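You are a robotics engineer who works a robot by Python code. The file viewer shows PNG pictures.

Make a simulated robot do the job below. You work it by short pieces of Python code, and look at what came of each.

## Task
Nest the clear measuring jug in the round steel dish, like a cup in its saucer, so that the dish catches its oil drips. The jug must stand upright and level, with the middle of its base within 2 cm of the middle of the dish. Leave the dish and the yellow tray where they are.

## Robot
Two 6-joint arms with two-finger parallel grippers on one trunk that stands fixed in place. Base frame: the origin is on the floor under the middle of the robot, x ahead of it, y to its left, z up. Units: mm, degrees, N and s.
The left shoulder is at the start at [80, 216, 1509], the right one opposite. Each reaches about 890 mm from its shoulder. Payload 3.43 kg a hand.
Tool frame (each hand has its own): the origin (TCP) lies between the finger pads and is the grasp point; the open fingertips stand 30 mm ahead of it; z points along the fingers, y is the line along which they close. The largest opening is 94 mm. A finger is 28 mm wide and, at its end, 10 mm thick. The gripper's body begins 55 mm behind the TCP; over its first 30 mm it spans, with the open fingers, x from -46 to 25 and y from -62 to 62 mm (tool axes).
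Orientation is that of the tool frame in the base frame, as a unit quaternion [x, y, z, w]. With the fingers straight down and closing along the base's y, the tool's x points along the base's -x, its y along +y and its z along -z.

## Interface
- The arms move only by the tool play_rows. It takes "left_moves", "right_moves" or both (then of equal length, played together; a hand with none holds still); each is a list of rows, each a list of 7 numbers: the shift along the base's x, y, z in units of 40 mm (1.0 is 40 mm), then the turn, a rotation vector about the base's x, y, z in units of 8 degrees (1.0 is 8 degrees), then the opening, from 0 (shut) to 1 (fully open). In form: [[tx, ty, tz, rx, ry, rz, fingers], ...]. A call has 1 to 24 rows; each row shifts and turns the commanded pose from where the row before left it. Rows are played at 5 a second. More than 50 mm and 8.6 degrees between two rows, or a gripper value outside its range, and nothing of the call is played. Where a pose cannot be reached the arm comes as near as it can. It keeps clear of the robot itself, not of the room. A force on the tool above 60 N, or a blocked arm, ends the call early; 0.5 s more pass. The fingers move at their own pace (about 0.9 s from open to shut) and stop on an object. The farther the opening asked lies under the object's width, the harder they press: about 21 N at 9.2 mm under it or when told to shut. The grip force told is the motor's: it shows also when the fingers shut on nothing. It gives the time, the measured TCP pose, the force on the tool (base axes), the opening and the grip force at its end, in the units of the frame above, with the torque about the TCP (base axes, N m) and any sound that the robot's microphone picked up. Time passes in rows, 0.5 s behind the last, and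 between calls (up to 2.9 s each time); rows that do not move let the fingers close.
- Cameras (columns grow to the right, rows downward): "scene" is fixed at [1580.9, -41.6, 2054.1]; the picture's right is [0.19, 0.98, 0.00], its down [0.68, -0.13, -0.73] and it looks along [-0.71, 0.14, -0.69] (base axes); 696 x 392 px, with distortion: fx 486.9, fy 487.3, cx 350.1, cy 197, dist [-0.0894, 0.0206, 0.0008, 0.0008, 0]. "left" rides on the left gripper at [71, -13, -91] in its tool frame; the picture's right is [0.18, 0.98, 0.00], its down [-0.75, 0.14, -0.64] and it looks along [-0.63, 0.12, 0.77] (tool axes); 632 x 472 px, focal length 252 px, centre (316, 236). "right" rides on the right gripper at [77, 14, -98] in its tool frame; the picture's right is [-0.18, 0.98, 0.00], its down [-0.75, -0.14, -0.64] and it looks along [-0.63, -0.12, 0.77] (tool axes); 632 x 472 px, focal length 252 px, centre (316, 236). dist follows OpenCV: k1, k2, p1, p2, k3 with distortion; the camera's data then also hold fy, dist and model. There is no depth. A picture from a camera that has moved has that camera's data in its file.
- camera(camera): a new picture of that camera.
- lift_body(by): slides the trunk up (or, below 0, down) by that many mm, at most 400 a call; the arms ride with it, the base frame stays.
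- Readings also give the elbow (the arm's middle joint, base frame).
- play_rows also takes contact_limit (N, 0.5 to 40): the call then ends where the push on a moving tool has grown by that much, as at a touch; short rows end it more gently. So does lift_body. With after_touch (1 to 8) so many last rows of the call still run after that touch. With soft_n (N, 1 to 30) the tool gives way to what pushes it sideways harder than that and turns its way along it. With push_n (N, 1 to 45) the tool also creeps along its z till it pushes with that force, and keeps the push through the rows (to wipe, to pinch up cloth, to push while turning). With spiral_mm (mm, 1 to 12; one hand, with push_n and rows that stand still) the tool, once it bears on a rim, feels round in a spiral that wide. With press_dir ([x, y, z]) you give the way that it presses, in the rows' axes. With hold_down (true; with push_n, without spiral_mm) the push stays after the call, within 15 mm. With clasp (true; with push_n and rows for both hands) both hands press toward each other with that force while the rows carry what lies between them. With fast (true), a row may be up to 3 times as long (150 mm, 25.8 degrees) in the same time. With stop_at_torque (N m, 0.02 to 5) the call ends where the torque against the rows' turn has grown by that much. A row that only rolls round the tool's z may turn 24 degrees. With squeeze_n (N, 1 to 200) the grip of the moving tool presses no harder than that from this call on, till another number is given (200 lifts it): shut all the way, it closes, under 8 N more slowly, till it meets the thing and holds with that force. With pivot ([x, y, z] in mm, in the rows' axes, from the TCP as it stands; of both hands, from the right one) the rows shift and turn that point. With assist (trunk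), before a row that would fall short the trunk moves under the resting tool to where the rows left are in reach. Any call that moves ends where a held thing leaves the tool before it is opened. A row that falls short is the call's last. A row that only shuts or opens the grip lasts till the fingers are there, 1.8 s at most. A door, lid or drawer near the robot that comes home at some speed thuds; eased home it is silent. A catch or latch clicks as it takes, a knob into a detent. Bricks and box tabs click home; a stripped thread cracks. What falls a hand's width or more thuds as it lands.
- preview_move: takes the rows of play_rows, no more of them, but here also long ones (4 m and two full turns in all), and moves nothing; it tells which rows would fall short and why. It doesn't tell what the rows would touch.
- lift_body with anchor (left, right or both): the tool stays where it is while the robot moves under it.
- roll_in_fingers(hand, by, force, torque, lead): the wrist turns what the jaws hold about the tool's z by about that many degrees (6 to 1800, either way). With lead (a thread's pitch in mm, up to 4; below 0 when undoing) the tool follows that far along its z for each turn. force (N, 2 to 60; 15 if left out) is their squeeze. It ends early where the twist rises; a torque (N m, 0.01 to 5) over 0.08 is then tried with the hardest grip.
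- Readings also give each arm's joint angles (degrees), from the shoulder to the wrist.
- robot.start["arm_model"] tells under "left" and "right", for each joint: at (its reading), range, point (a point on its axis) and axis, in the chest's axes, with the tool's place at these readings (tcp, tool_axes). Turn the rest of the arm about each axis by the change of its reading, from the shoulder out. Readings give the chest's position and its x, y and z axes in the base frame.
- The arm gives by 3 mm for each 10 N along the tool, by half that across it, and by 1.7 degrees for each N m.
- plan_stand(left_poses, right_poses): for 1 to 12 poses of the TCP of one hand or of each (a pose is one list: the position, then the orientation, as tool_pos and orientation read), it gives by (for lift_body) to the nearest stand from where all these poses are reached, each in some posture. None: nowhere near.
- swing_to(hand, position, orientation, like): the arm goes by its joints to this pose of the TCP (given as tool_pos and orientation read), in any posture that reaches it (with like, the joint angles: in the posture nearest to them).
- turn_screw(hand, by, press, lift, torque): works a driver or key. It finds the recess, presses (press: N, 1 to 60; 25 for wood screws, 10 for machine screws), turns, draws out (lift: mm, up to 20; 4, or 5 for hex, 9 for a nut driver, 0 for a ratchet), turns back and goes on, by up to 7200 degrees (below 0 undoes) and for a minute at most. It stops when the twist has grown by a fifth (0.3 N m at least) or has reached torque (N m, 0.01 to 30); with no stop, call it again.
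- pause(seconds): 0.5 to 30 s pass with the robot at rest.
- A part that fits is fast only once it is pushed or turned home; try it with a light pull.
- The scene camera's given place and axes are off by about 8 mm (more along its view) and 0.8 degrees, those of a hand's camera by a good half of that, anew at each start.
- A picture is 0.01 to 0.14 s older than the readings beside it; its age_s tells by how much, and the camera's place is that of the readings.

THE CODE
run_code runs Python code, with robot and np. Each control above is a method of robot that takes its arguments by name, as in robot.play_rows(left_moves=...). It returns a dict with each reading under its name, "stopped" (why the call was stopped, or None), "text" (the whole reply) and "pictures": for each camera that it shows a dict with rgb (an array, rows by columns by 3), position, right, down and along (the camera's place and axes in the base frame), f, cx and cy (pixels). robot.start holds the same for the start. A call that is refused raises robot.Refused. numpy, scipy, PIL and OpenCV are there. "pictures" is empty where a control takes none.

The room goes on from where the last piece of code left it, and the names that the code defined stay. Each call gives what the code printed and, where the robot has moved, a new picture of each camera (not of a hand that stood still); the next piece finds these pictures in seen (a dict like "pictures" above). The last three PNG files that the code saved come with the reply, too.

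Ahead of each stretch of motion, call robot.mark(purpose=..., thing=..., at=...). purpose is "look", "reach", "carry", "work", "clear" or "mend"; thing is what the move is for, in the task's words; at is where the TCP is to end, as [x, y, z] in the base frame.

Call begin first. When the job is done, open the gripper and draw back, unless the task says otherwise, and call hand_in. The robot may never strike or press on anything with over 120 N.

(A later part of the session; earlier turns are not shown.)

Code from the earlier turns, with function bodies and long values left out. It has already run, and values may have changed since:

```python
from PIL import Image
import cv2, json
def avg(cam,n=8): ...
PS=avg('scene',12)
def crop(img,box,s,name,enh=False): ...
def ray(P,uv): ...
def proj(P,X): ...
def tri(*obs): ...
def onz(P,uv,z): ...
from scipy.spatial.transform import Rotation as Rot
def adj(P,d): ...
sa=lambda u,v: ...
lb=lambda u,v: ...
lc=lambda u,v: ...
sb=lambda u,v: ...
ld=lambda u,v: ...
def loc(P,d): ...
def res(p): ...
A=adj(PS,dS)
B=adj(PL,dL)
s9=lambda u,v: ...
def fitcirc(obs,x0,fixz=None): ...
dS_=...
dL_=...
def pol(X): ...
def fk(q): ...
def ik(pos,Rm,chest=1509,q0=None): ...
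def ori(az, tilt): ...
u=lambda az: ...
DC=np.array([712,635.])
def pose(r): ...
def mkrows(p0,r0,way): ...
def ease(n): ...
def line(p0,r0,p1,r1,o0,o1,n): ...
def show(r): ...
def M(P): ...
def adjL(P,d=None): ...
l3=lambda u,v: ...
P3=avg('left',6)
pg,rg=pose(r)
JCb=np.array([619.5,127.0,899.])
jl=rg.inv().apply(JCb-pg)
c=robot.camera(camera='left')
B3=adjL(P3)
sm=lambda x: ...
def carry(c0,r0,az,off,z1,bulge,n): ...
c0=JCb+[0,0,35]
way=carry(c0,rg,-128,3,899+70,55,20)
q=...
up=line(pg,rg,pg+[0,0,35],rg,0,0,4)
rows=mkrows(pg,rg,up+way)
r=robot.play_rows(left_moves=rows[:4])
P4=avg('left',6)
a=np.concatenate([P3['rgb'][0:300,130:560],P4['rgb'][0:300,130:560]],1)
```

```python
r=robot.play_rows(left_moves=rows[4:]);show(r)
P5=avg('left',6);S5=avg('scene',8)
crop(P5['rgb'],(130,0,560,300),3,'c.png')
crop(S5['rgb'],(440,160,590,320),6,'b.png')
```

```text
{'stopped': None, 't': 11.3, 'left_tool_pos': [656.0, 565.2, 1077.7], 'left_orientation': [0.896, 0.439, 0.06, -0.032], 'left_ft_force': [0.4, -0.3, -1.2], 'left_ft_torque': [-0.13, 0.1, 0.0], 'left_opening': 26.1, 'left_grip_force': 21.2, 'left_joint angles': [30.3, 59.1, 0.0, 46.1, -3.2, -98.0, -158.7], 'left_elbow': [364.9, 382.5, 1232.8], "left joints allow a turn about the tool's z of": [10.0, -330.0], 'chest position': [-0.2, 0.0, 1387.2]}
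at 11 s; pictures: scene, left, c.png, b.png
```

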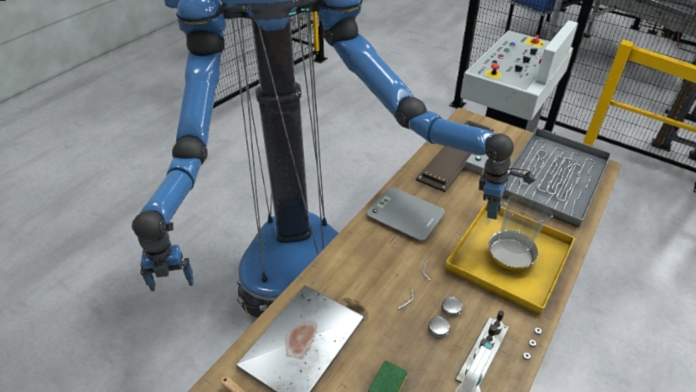

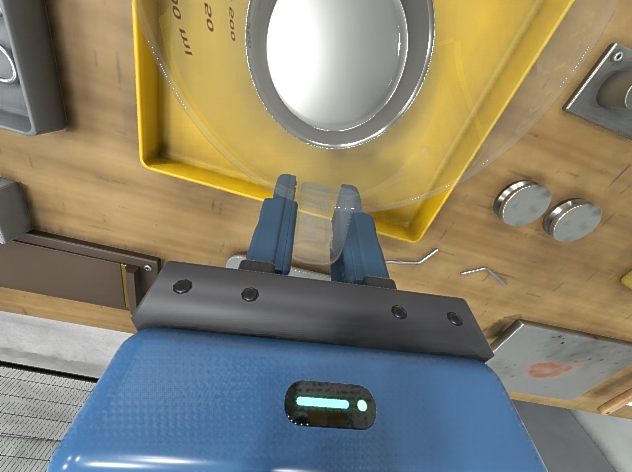

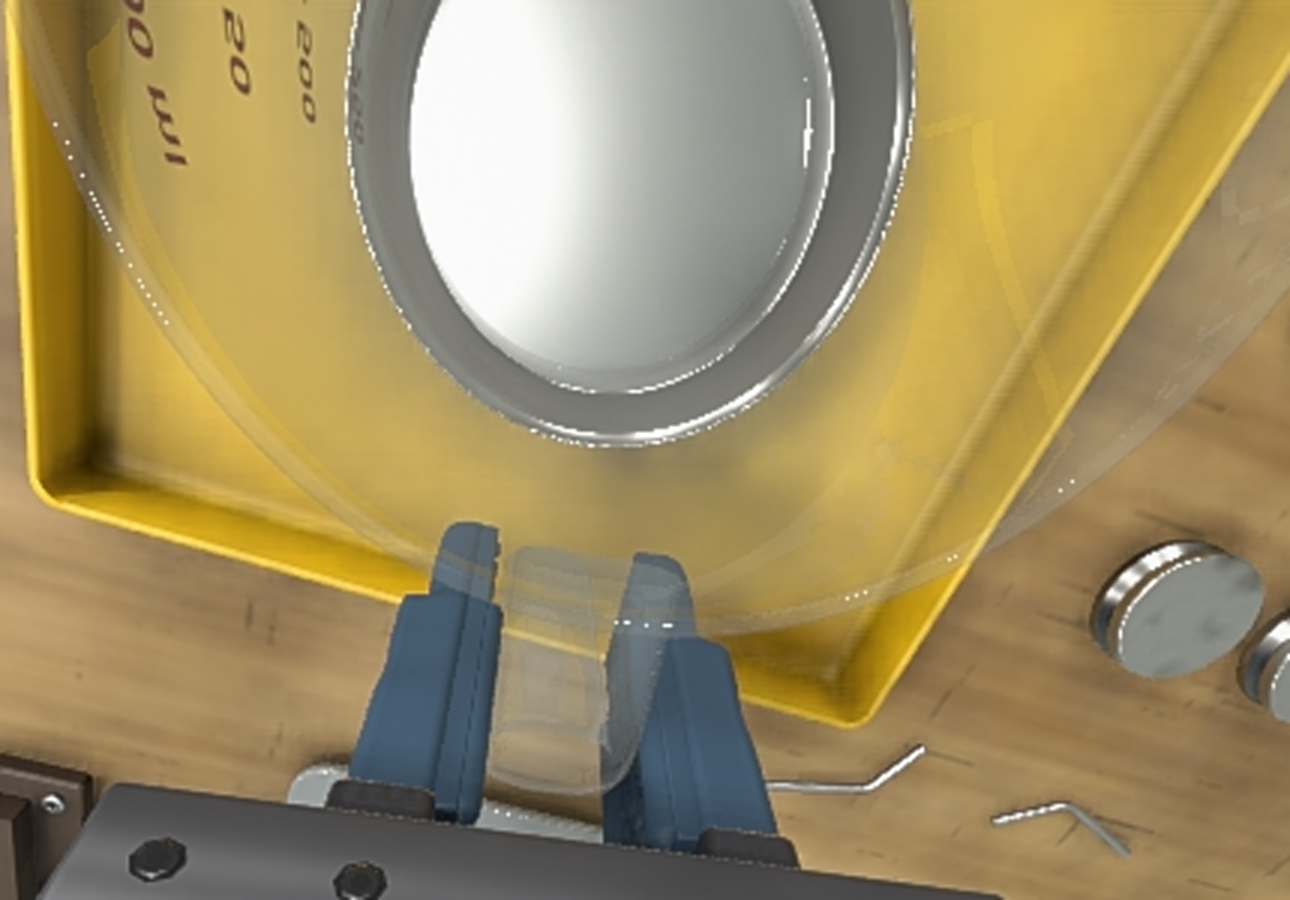

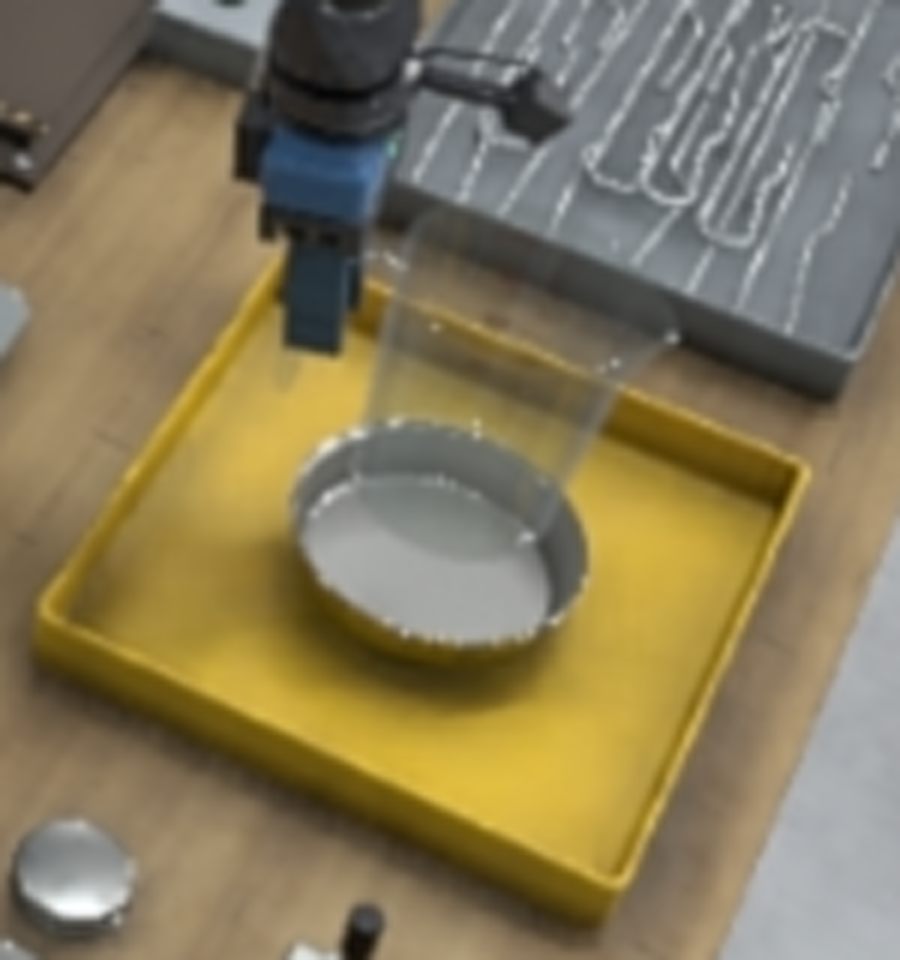

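```python
B5=adjL(P5)
l5=lambda u,v:(130+u/3,v/3)
d5=[l5(*q) for q in[(357,10),(346,110),(358,205),(390,295),(440,365),(520,425),(620,446),(720,422),(810,355),(875,260),(908,150),(912,30)]]
f5=[l5(*q) for q in[(436,10),(412,100),(416,200),(450,295),(520,365),(620,393),(710,362),(790,280),(828,170),(828,70)]]
print('rim z fixed',fitcirc([(B5,d5)],[712,635,943.5,75],943.5))
print('rim L+L',fitcirc([(B5,d5),(B,dL_)],[712,635,943.5,75])[0])
print('rim all',fitcirc([(B5,d5),(B,dL_),(A,dS_)],[712,635,943.5,75])[0])
fS=[sb(*q) for q in[(372,335),(400,305),(470,293),(530,305),(585,347),(610,400)]]
fL=[ld(*q) for q in[(490,712),(560,723),(650,703),(740,660),(810,600),(843,555)]]
print('floor',fitcirc([(B5,f5),(B,fL),(A,fS)],[712,635,905,65]))
print('tray corner',tri((B5,l5(860,724)),(B,ld(147,540))),tri((B5,l5(40,498)),(A,sb(345,76))))
p5,r5=pose(r)
print('jug base',p5+r5.apply(jl),'tilt',(r5*rg.inv()).apply([0,0,1]))
a=np.concatenate([P4['rgb'][0:130,150:280],P5['rgb'][0:130,150:280]],1)
crop(a,(0,0,260,130),5,'c.png',5)
```

```text
rim z fixed (array([713.4, 629.7, 943.5,  74.7]), array([ 0. , -0.2,  0.1, -0.2,  0.1, -0.1,  0.2,  0.2, -0. , -0.5, -0. ,  0.3,  0. ]))
rim L+L [712.6 629.6 946.8  73.7]
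rim all [712.9 630.  946.4  73.9]
floor (array([712.5, 629.4, 921.8,  61.2]), array([-0.2,  0.2,  0.5, -0.2,  0.2, -0.4,  0. , -0.6, -0.2, -0.1,  0.9,  1.4,  1. , -0.1, -0.4, -0.6,  0.8,  0.6,  0.6, -0.3, -0.4, -1.2,  0. ]))
tray corner (array([720. , 418.8, 940.2]), [1.1, 1.1]) (array([504.1, 635.8, 941. ]), [1.6, 1.6])
jug base [709.92755544 635.53035984 967.16439827] tilt [0.00700062 0.00078675 0.99997519]
at 11 s; pictures: c.png
```

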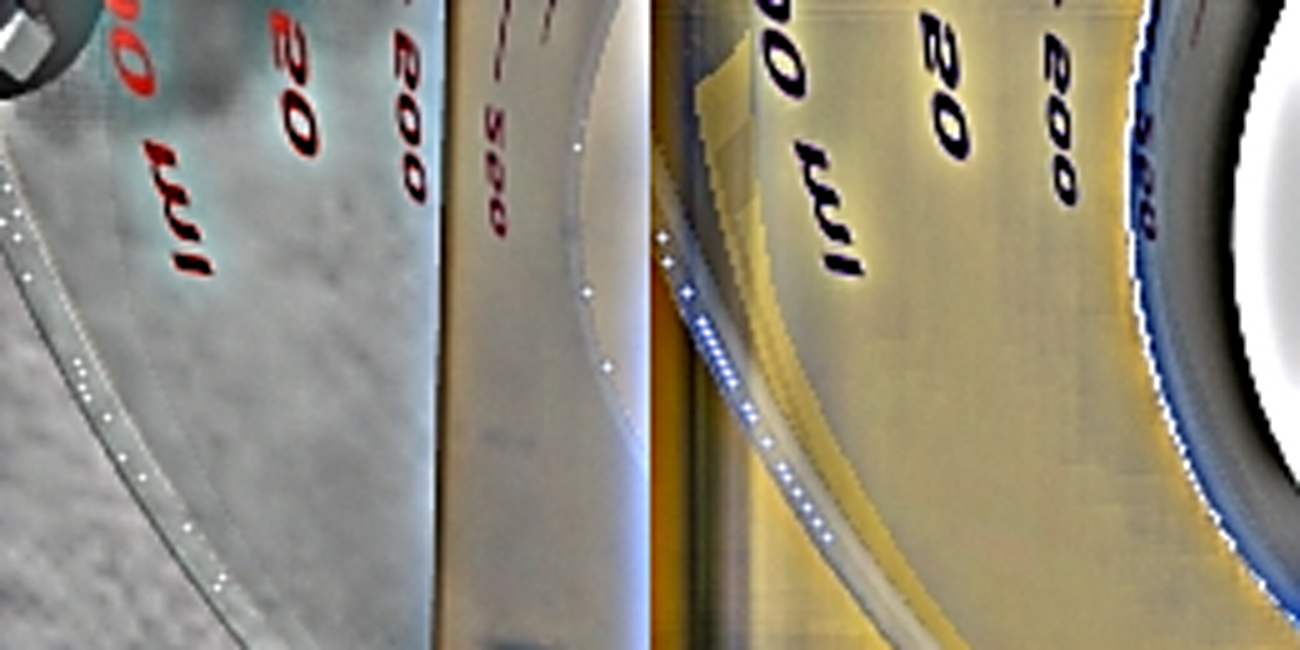

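```python
b0=p5+r5.apply(jl); tgt=np.array([712.5,629.3])
rv=np.array([0.007,-0.011,0])
zs=list(np.linspace(b0[2],922,10)[1:])+list(922-1.7*np.arange(1,14))
way=[]
for i,z in enumerate(zs):
    s=sm((i+1)/5);R=Rot.from_rotvec(rv*s)*r5
    way.append((np.r_[b0[:2]+(tgt-b0[:2])*s,z]-R.apply(jl),R,0))
rows=mkrows(p5,r5,way)
pv=robot.preview_move(left_moves=rows)['text'];print(pv)
if 'every row' in pv:
    robot.mark(purpose="carry",thing="clear measuring jug into the round steel dish",at=[float(way[-1][0][0]),float(way[-1][0][1]),1016.])
    r=robot.play_rows(left_moves=rows,contact_limit=2.5);show(r);print(r['text'][:300])
    p6,r6=pose(r);print('base',p6+r6.apply(jl))
    P6=avg('left',6);S6=avg('scene',8)
    crop(P6['rgb'],(130,0,560,300),3,'c.png')
    crop(S6['rgb'],(440,160,590,320),6,'b.png')
```

```text
every row is in reach
{'stopped': "stopped in row 15 (left hand): the force on the tool changed by as much as was asked; the commanded pose now lies on the row's line, as far along as the tool got", 't': 14.9, 'left_tool_pos': [655.4, 556.7, 1025.7], 'left_orientation': [0.897, 0.436, 0.07, -0.033], 'left_ft_force': [0.8, -0.2, 0.1], 'left_ft_torque': [0.02, 0.06, -0.01], 'left_opening': 26.1, 'left_grip_force': 21.0, 'left_joint angles': [29.5, 55.5, 0.0, 44.1, -3.3, -91.3, -158.1], 'left_elbow': [356.7, 375.0, 1213.5], "left joints allow a turn about the tool's z of": [10.0, -330.0], 'chest position': [-0.2, 0.0, 1387.2]}
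t: 14.9
left_tool_pos: [655.4, 556.7, 1025.7]
left_orientation: [0.897, 0.436, 0.07, -0.033]
left_ft_force: [0.8, -0.2, 0.1]
left_ft_torque: [0.02, 0.06, -0.01]
left_opening: 26.1
left_grip_force: 21.0
left_joint angles: [29.5, 55.5, 0.0, 44.1, -3.3, -91.3, -158.1]
left_elbow: [356.7, 375.0, 1213.5]
base [711.64101156 627.84903328 916.85412878]
at 15 s; pictures: scene, left, c.png, b.png
```

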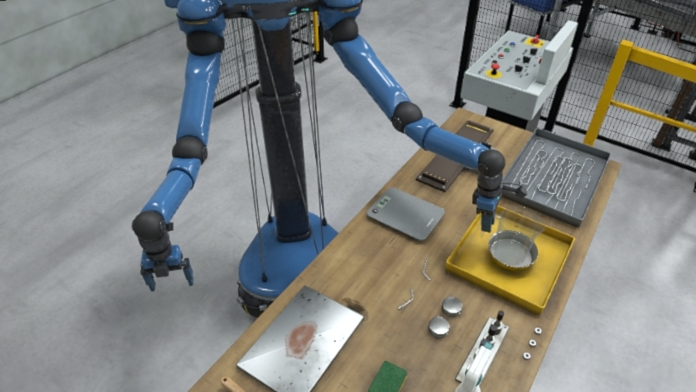

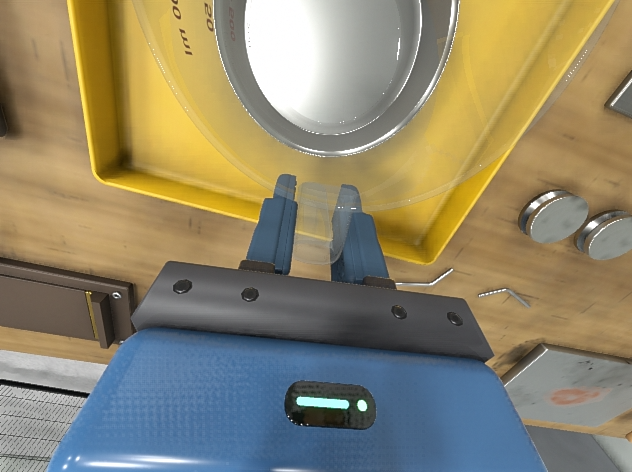

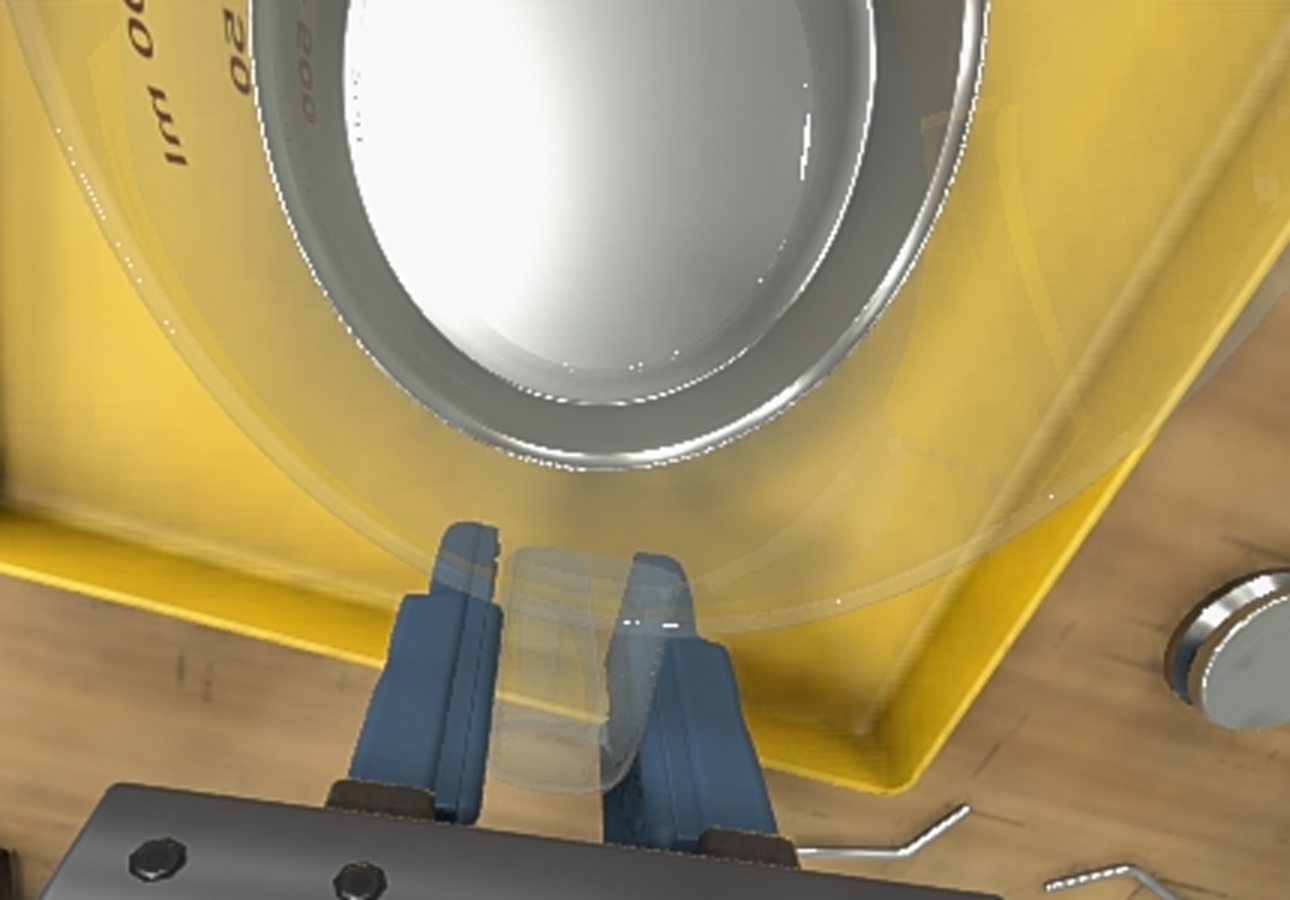

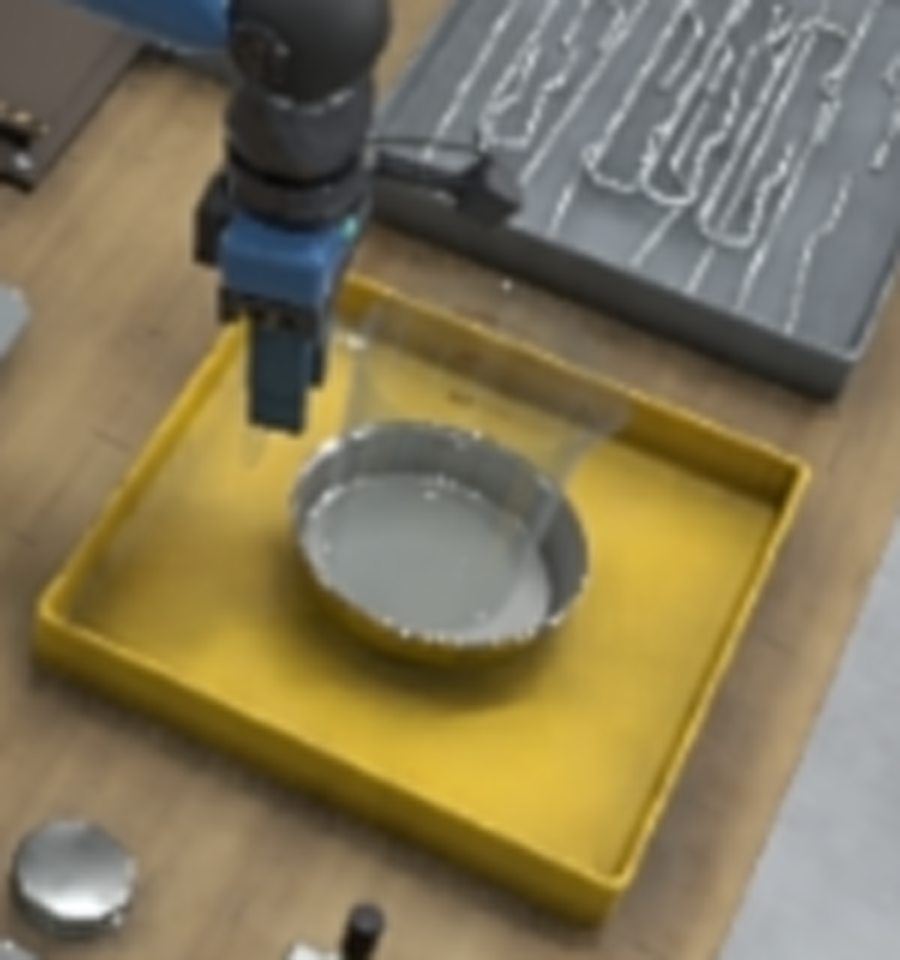

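```python
r=robot.pause(seconds=1.0);show(r)
B6=adjL(P6)
d6=[l5(*q) for q in[(251,20),(258,130),(290,235),(350,335),(440,418),(530,460),(610,470),(720,450),(830,380),(920,262),(970,140),(990,20)]]
f6=[l5(*q) for q in[(348,10),(346,110),(372,210),(420,300),(500,375),(600,404),(700,378),(790,302),(850,195),(876,70)]]
print('rim',fitcirc([(B5,d5),(B6,d6),(B,dL_)],[712,635,943.5,75])[0])
print('rim56',fitcirc([(B5,d5),(B6,d6)],[712,635,943.5,75])[0])
print('floor56',fitcirc([(B5,f5),(B6,f6)],[712,635,915,65])[0])
print('tray corner',tri((B6,l5(900,792)),(B,ld(147,540))))
print('hex',tri((B6,l5(968,808)),(B,lb(807,379))),tri((B6,l5(905,851)),(B,lb(810,296))))
crop(P6['rgb'],(220,0,450,170),5,'c.png',4)
```

```text
{'stopped': None, 't': 15.9, 'left_tool_pos': [655.2, 556.4, 1025.9], 'left_orientation': [0.897, 0.435, 0.07, -0.033], 'left_ft_force': [-0.8, -1.2, -1.2], 'left_mean force': [-0.24, 0.17, -0.68], 'left_ft_torque': [-0.01, 0.06, -0.01], 'left_opening': 26.1, 'left_grip_force': 21.4, 'left_joint angles': [29.6, 55.5, 0.0, 44.0, -3.3, -91.3, -158.1], 'left_elbow': [356.7, 375.0, 1213.5], 'chest position': [-0.4, -0.2, 1387.2]}
rim [712.2 629.1 947.6  73.9]
rim56 [710.9 628.8 959.2  70. ]
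floor56 [712.7 629.2 919.8  61.8]
tray corner (array([718.7, 417.9, 941.5]), [0.3, 0.3])
hex (array([747.7, 360.6, 905. ]), [0.3, 0.3]) (array([718.2, 349.1, 903.9]), [1.1, 1.1])
at 16 s; pictures: scene, c.png
```

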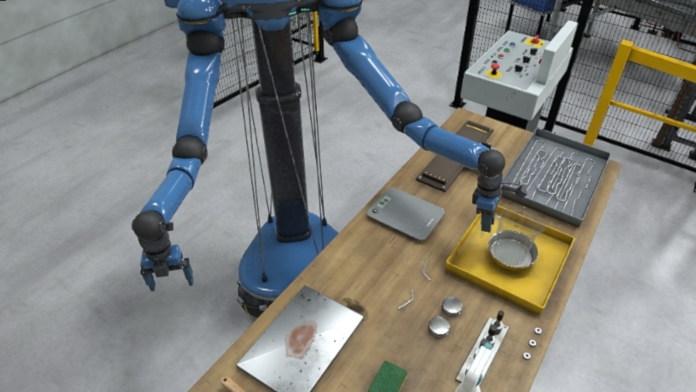

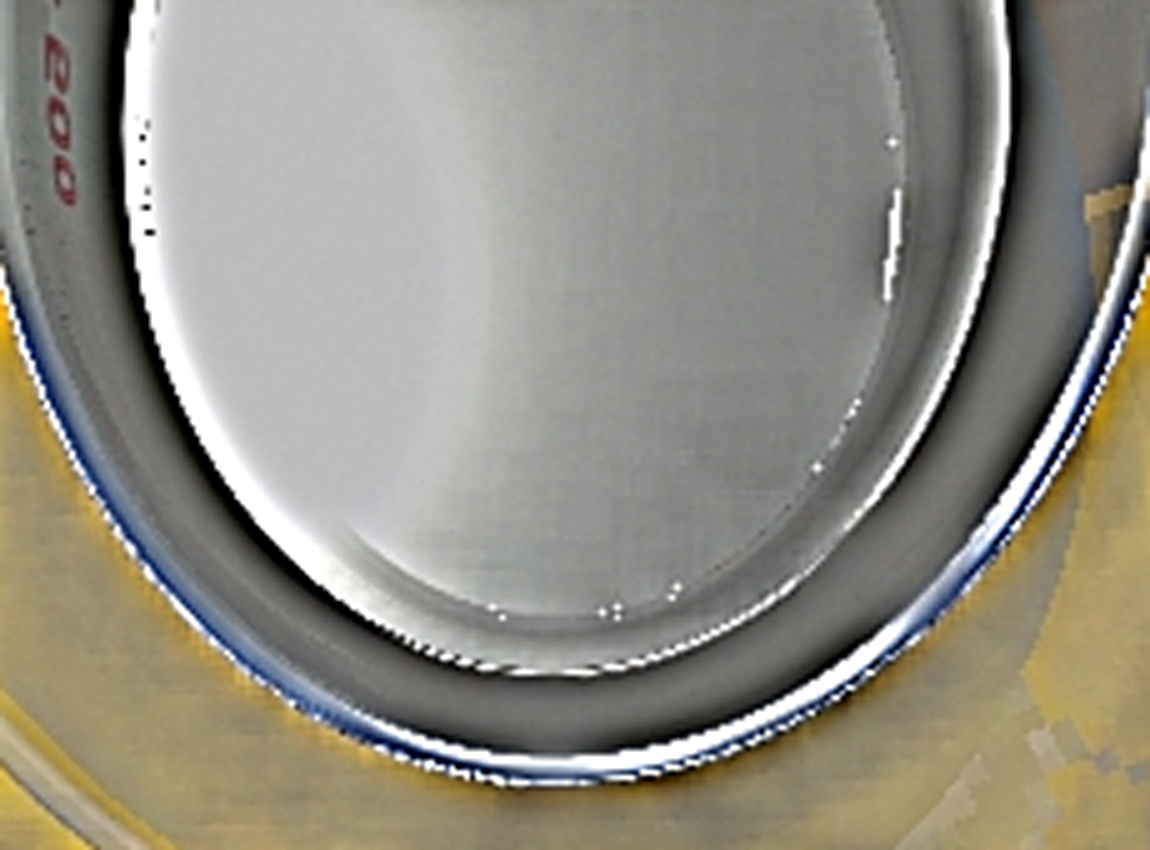

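```python
robot.mark(purpose="carry",thing="clear measuring jug into the round steel dish",at=[655.3,556.5,1024.4])
r=robot.play_rows(left_moves=[[0,0,-0.75/40,0,0,0,0]]*2+[[0,0,0,0,0,0,0]]*3);show(r)
P7=avg('left',6)
crop(P7['rgb'],(220,0,450,170),5,'c.png',4)
```

```text
{'stopped': None, 't': 17.0, 'left_tool_pos': [655.6, 555.9, 1025.8], 'left_orientation': [0.897, 0.435, 0.072, -0.034], 'left_ft_force': [0.8, -0.1, 1.6], 'left_mean force': [0.07, 0.37, 1.63], 'left_ft_torque': [0.04, -0.14, -0.04], 'left_opening': 26.1, 'left_grip_force': 21.2, 'left_joint angles': [29.5, 55.1, 0.0, 44.8, -3.3, -91.3, -158.1], 'left_elbow': [357.4, 375.2, 1210.0], "left joints allow a turn about the tool's z of": [10.0, -330.0], 'chest position': [-0.7, -0.4, 1387.2]}
at 17 s; pictures: scene, c.png
```

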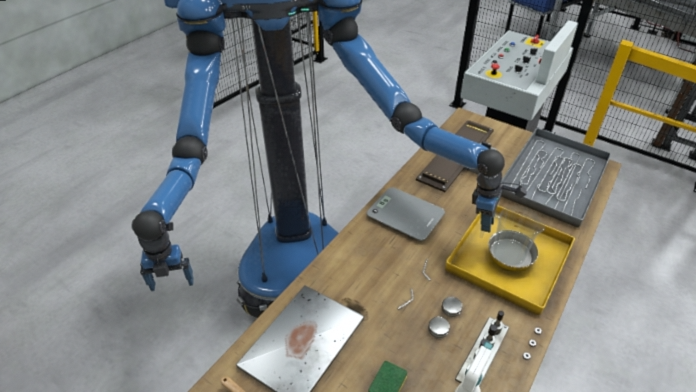

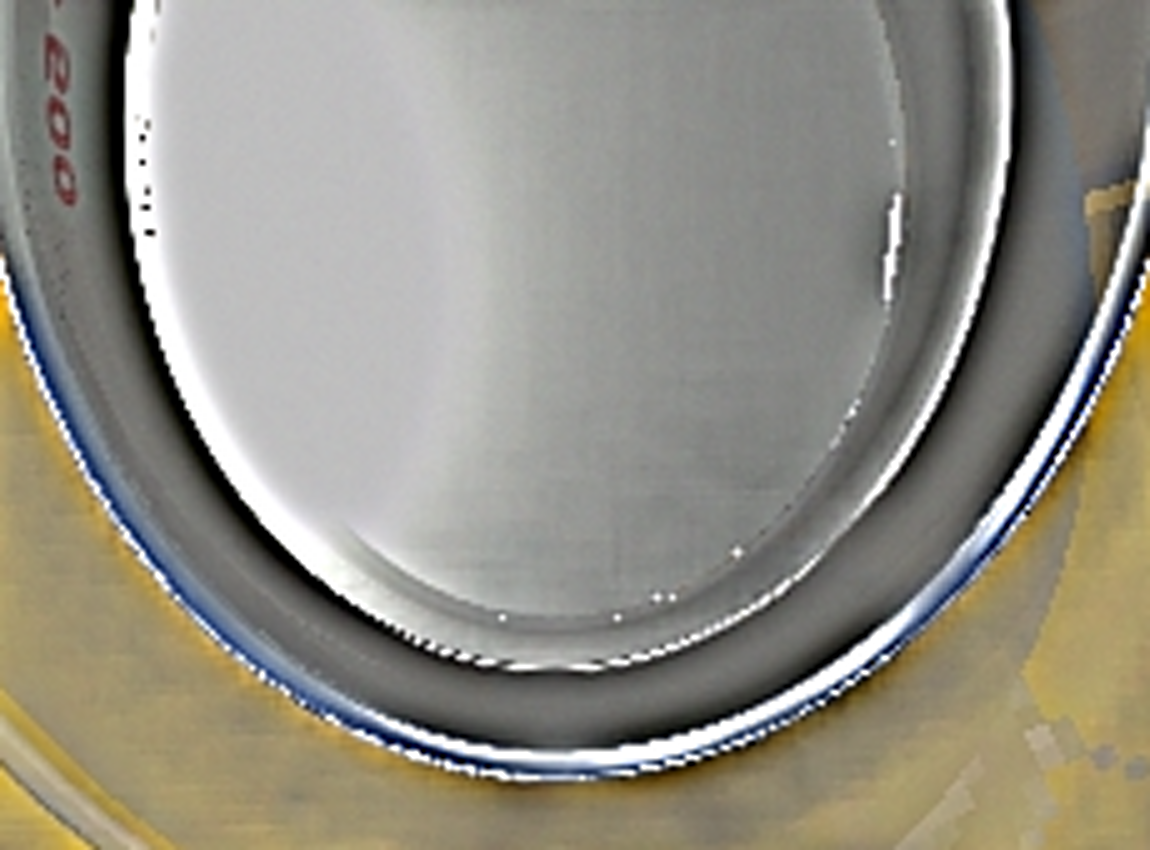

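```python
p7,r7=pose(r)
n=8
way=[(p7,r7,0.6)]
for i in range(1,n+1):
    s=sm(i/n)
    way.append((p7+np.array([0,0,125])*s+u(-128)*55*s**1.5,Rot.from_rotvec(np.cross([0,0,1],u(-128))*np.radians(6)*s)*r7,0.6+0.4*sm((i-3)/5)))
print(ik(way[-1][0],way[-1][1].as_matrix(),1387,r['left_joint angles']))
rows=mkrows(p7,r7,way)
pv=robot.preview_move(left_moves=rows)['text'];print(pv)
if 'every row' in pv:
    robot.mark(purpose="clear",thing="clear measuring jug",at=[float(x) for x in way[-1][0]])
    r=robot.play_rows(left_moves=rows);show(r)
    P8=avg('left',8);S8=avg('scene',8)
    crop(P8['rgb'],(190,0,460,200),5,'c.png',5)
    crop(S8['rgb'],(440,160,590,320),6,'b.png')
```

```text
(array([  26.6,   49.1,    0. ,   79.7,   -7. , -114.9, -158.6]), 0.0)
every row is in reach
{'stopped': None, 't': 19.7, 'left_tool_pos': [622.1, 511.6, 1150.6], 'left_orientation': [0.891, 0.436, 0.116, -0.056], 'left_ft_force': [-0.1, 0.0, 0.0], 'left_ft_torque': [0.02, -0.02, -0.02], 'left_opening': 94.0, 'left_grip_force': 0.2, 'left_joint angles': [26.7, 49.1, 0.0, 79.7, -6.8, -115.2, -158.2], 'left_elbow': [345.7, 351.3, 1178.6], "left joints allow a turn about the tool's z of": [10.0, -330.0], 'chest position': [-0.3, -0.4, 1387.2]}
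at 20 s; pictures: scene, left, c.png, b.png
```

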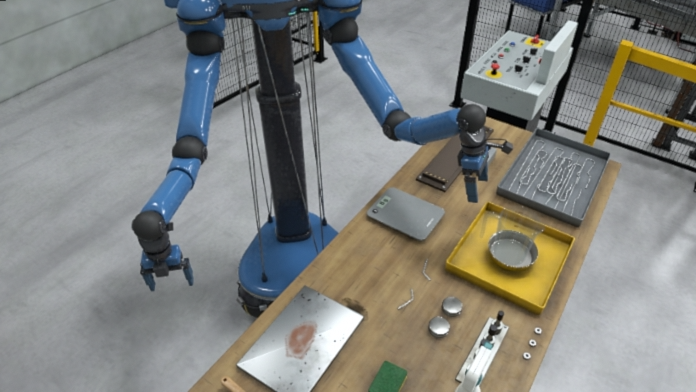

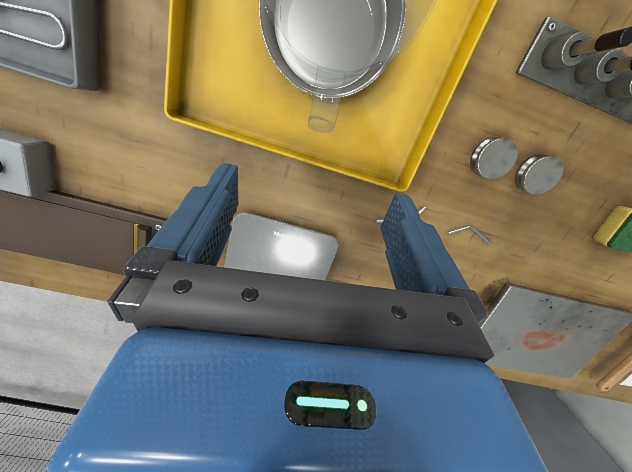

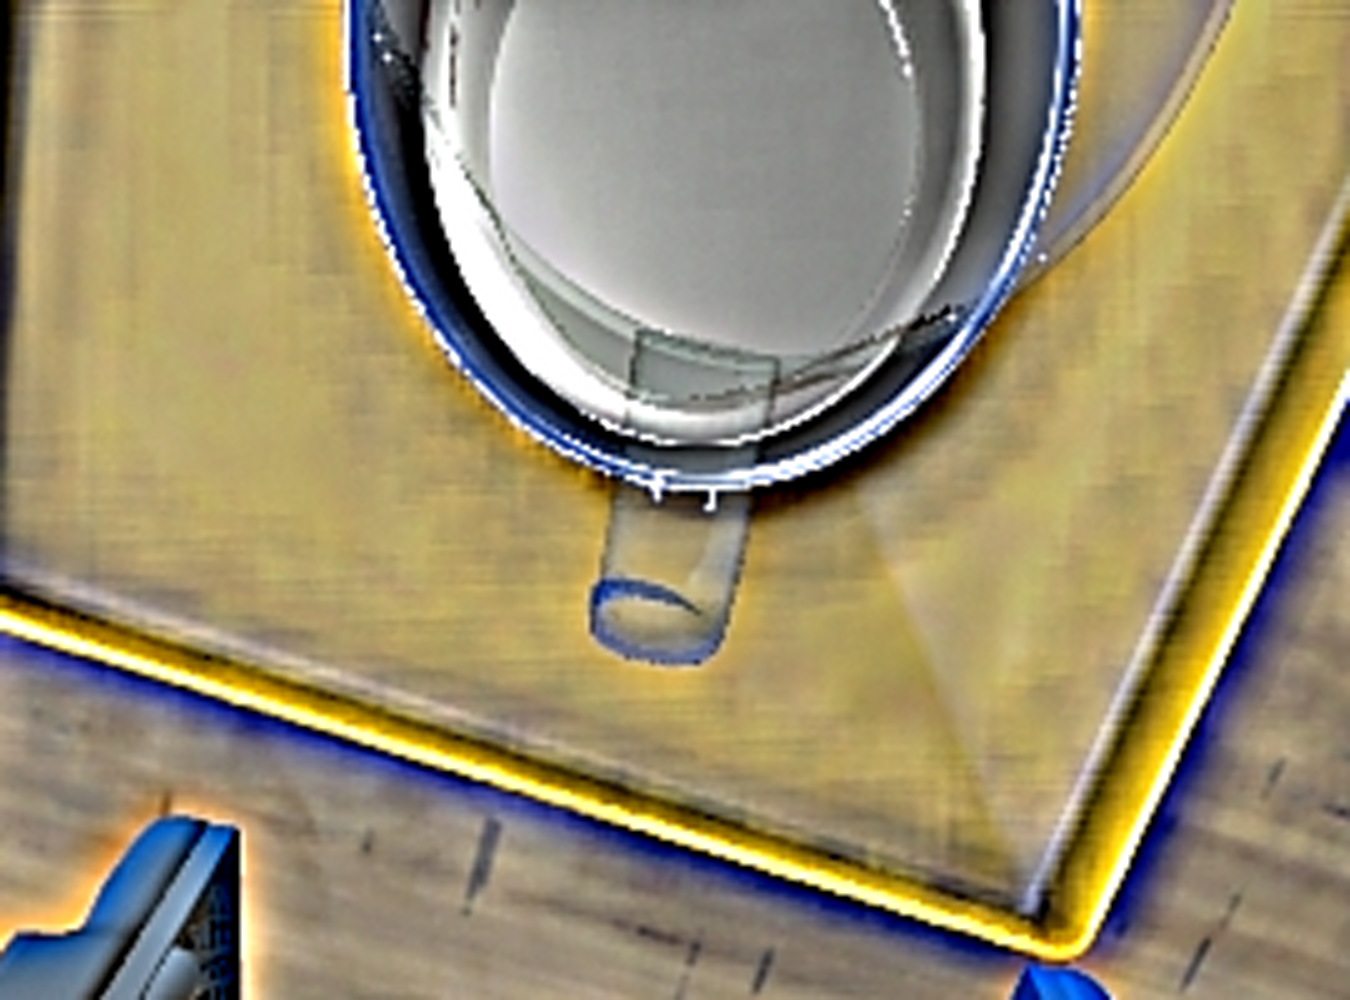

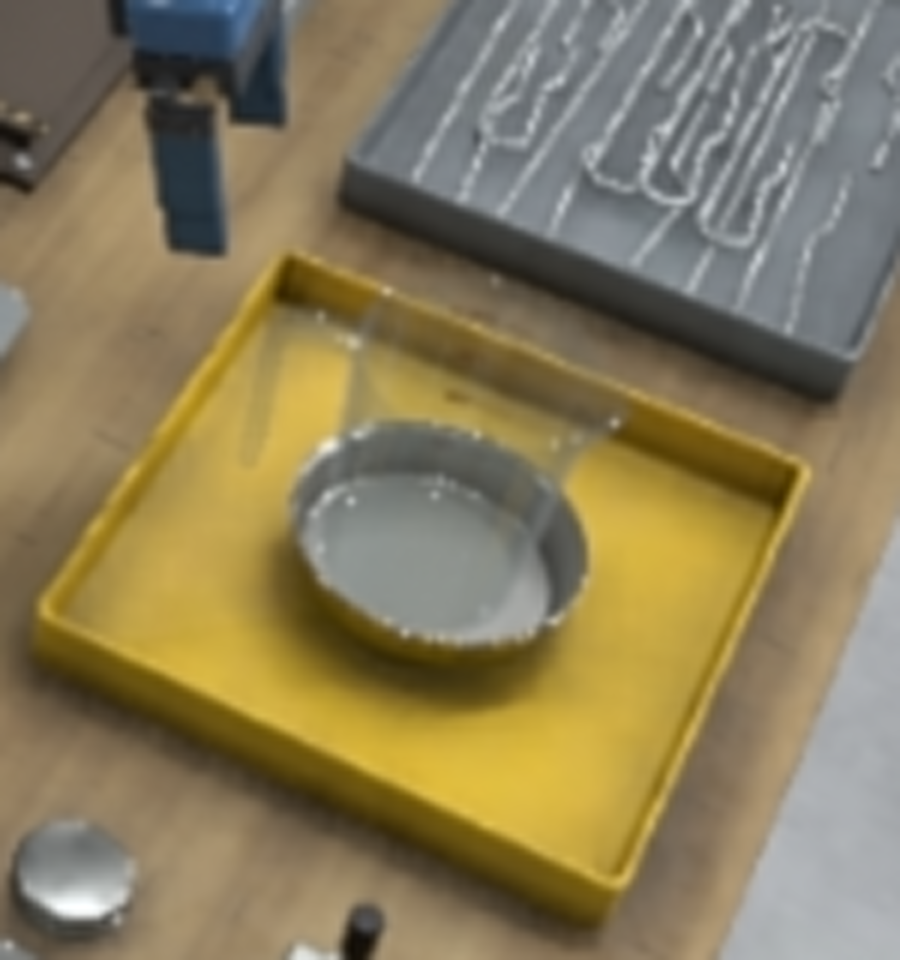

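```python
B8=adjL(P8);l8=lambda u,v:(190+u/5,v/5)
dish=[l8(*q) for q in[(345,20),(355,140),(395,270),(470,380),(580,462),(700,490),(830,462),(940,385),(1030,255),(1075,110),(1080,20)]]
base=[l8(*q) for q in[(518,10),(492,100),(492,190),(885,10),(912,90),(918,160),(900,250),(850,325)]]
rim=[l8(*q) for q in[(375,35),(425,125),(500,230),(600,310),(1040,280),(1130,190),(1200,80),(1235,5)]]
print('dish',fitcirc([(B8,dish)],[712,630,947,74],947)[0])
print('jug base',fitcirc([(B8,base)],[712,630,921,46],921))
print('jug rim',fitcirc([(B8,[l8(*q) for q in[(375,35),(425,125),(1040,280),(1130,190),(1200,80),(1235,5),(950,320),(700,405),(560,335)]])],[712,630,1060,60],1060))
im=cv2.resize(np.clip(P8['rgb'][0:160,220:460],0,255).astype(np.uint8),None,fx=5,fy=5,interpolation=cv2.INTER_CUBIC)
th=np.linspace(0,2*np.pi,60)
for rad,z,col in[(60,1060,(255,0,0)),(46,921,(0,0,255))]:
    for q in proj(B8,np.c_[711.5+rad*np.cos(th),627.5+rad*np.sin(th),0*th+z]):
        cv2.circle(im,(int((q[0]-220)*5),int(q[1]*5)),3,col,-1)
Image.fromarray(im).save('c.png')
d=np.abs(S8['rgb']-PS['rgb']).mean(2);Image.fromarray(np.clip(d*5,0,255).astype(np.uint8)).resize((1392,784)).save('a.png')
```

```text
dish [714.1 629.3 947.   74.7]
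jug base (array([710.6, 621.9, 921. ,  47.8]), array([-0.1, -0.1, -0. ,  0.7, -0.1, -0.7, -0.8,  0.9,  0. ]))
jug rim (array([ 708.7,  621.1, 1060. ,   58.6]), array([ 0.5,  2.9,  1.6,  0. , -1.2, -2.1,  5.7, -4. , -3.1,  0. ]))
at 20 s; pictures: c.png, a.png
```

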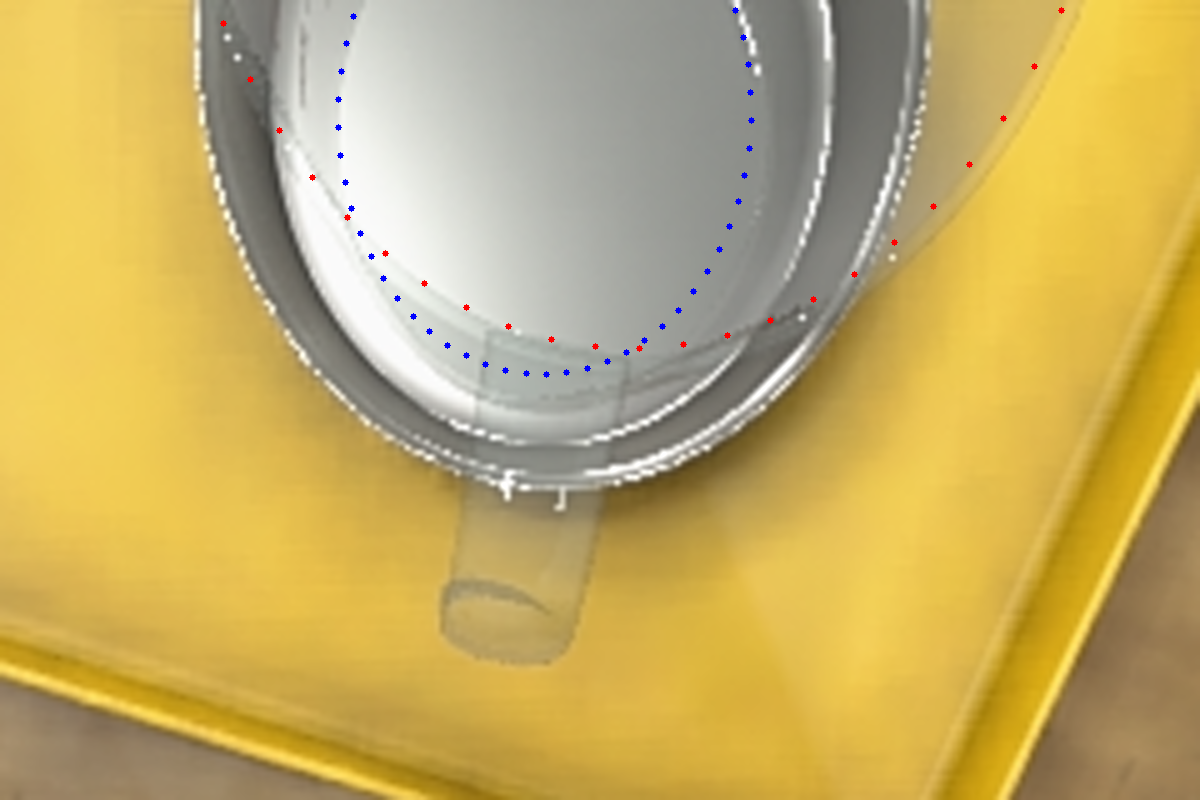

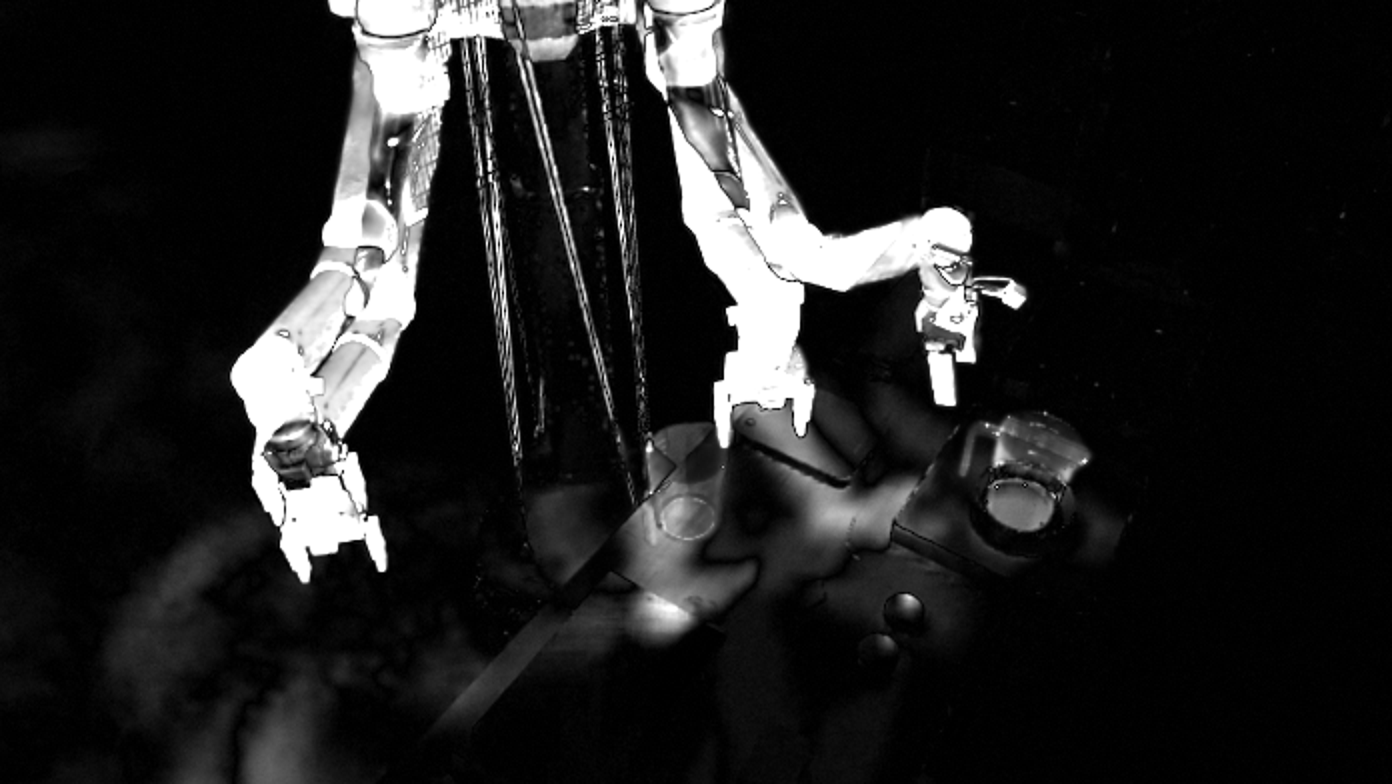

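Request:
hand_in()

```text
Handed in.
```

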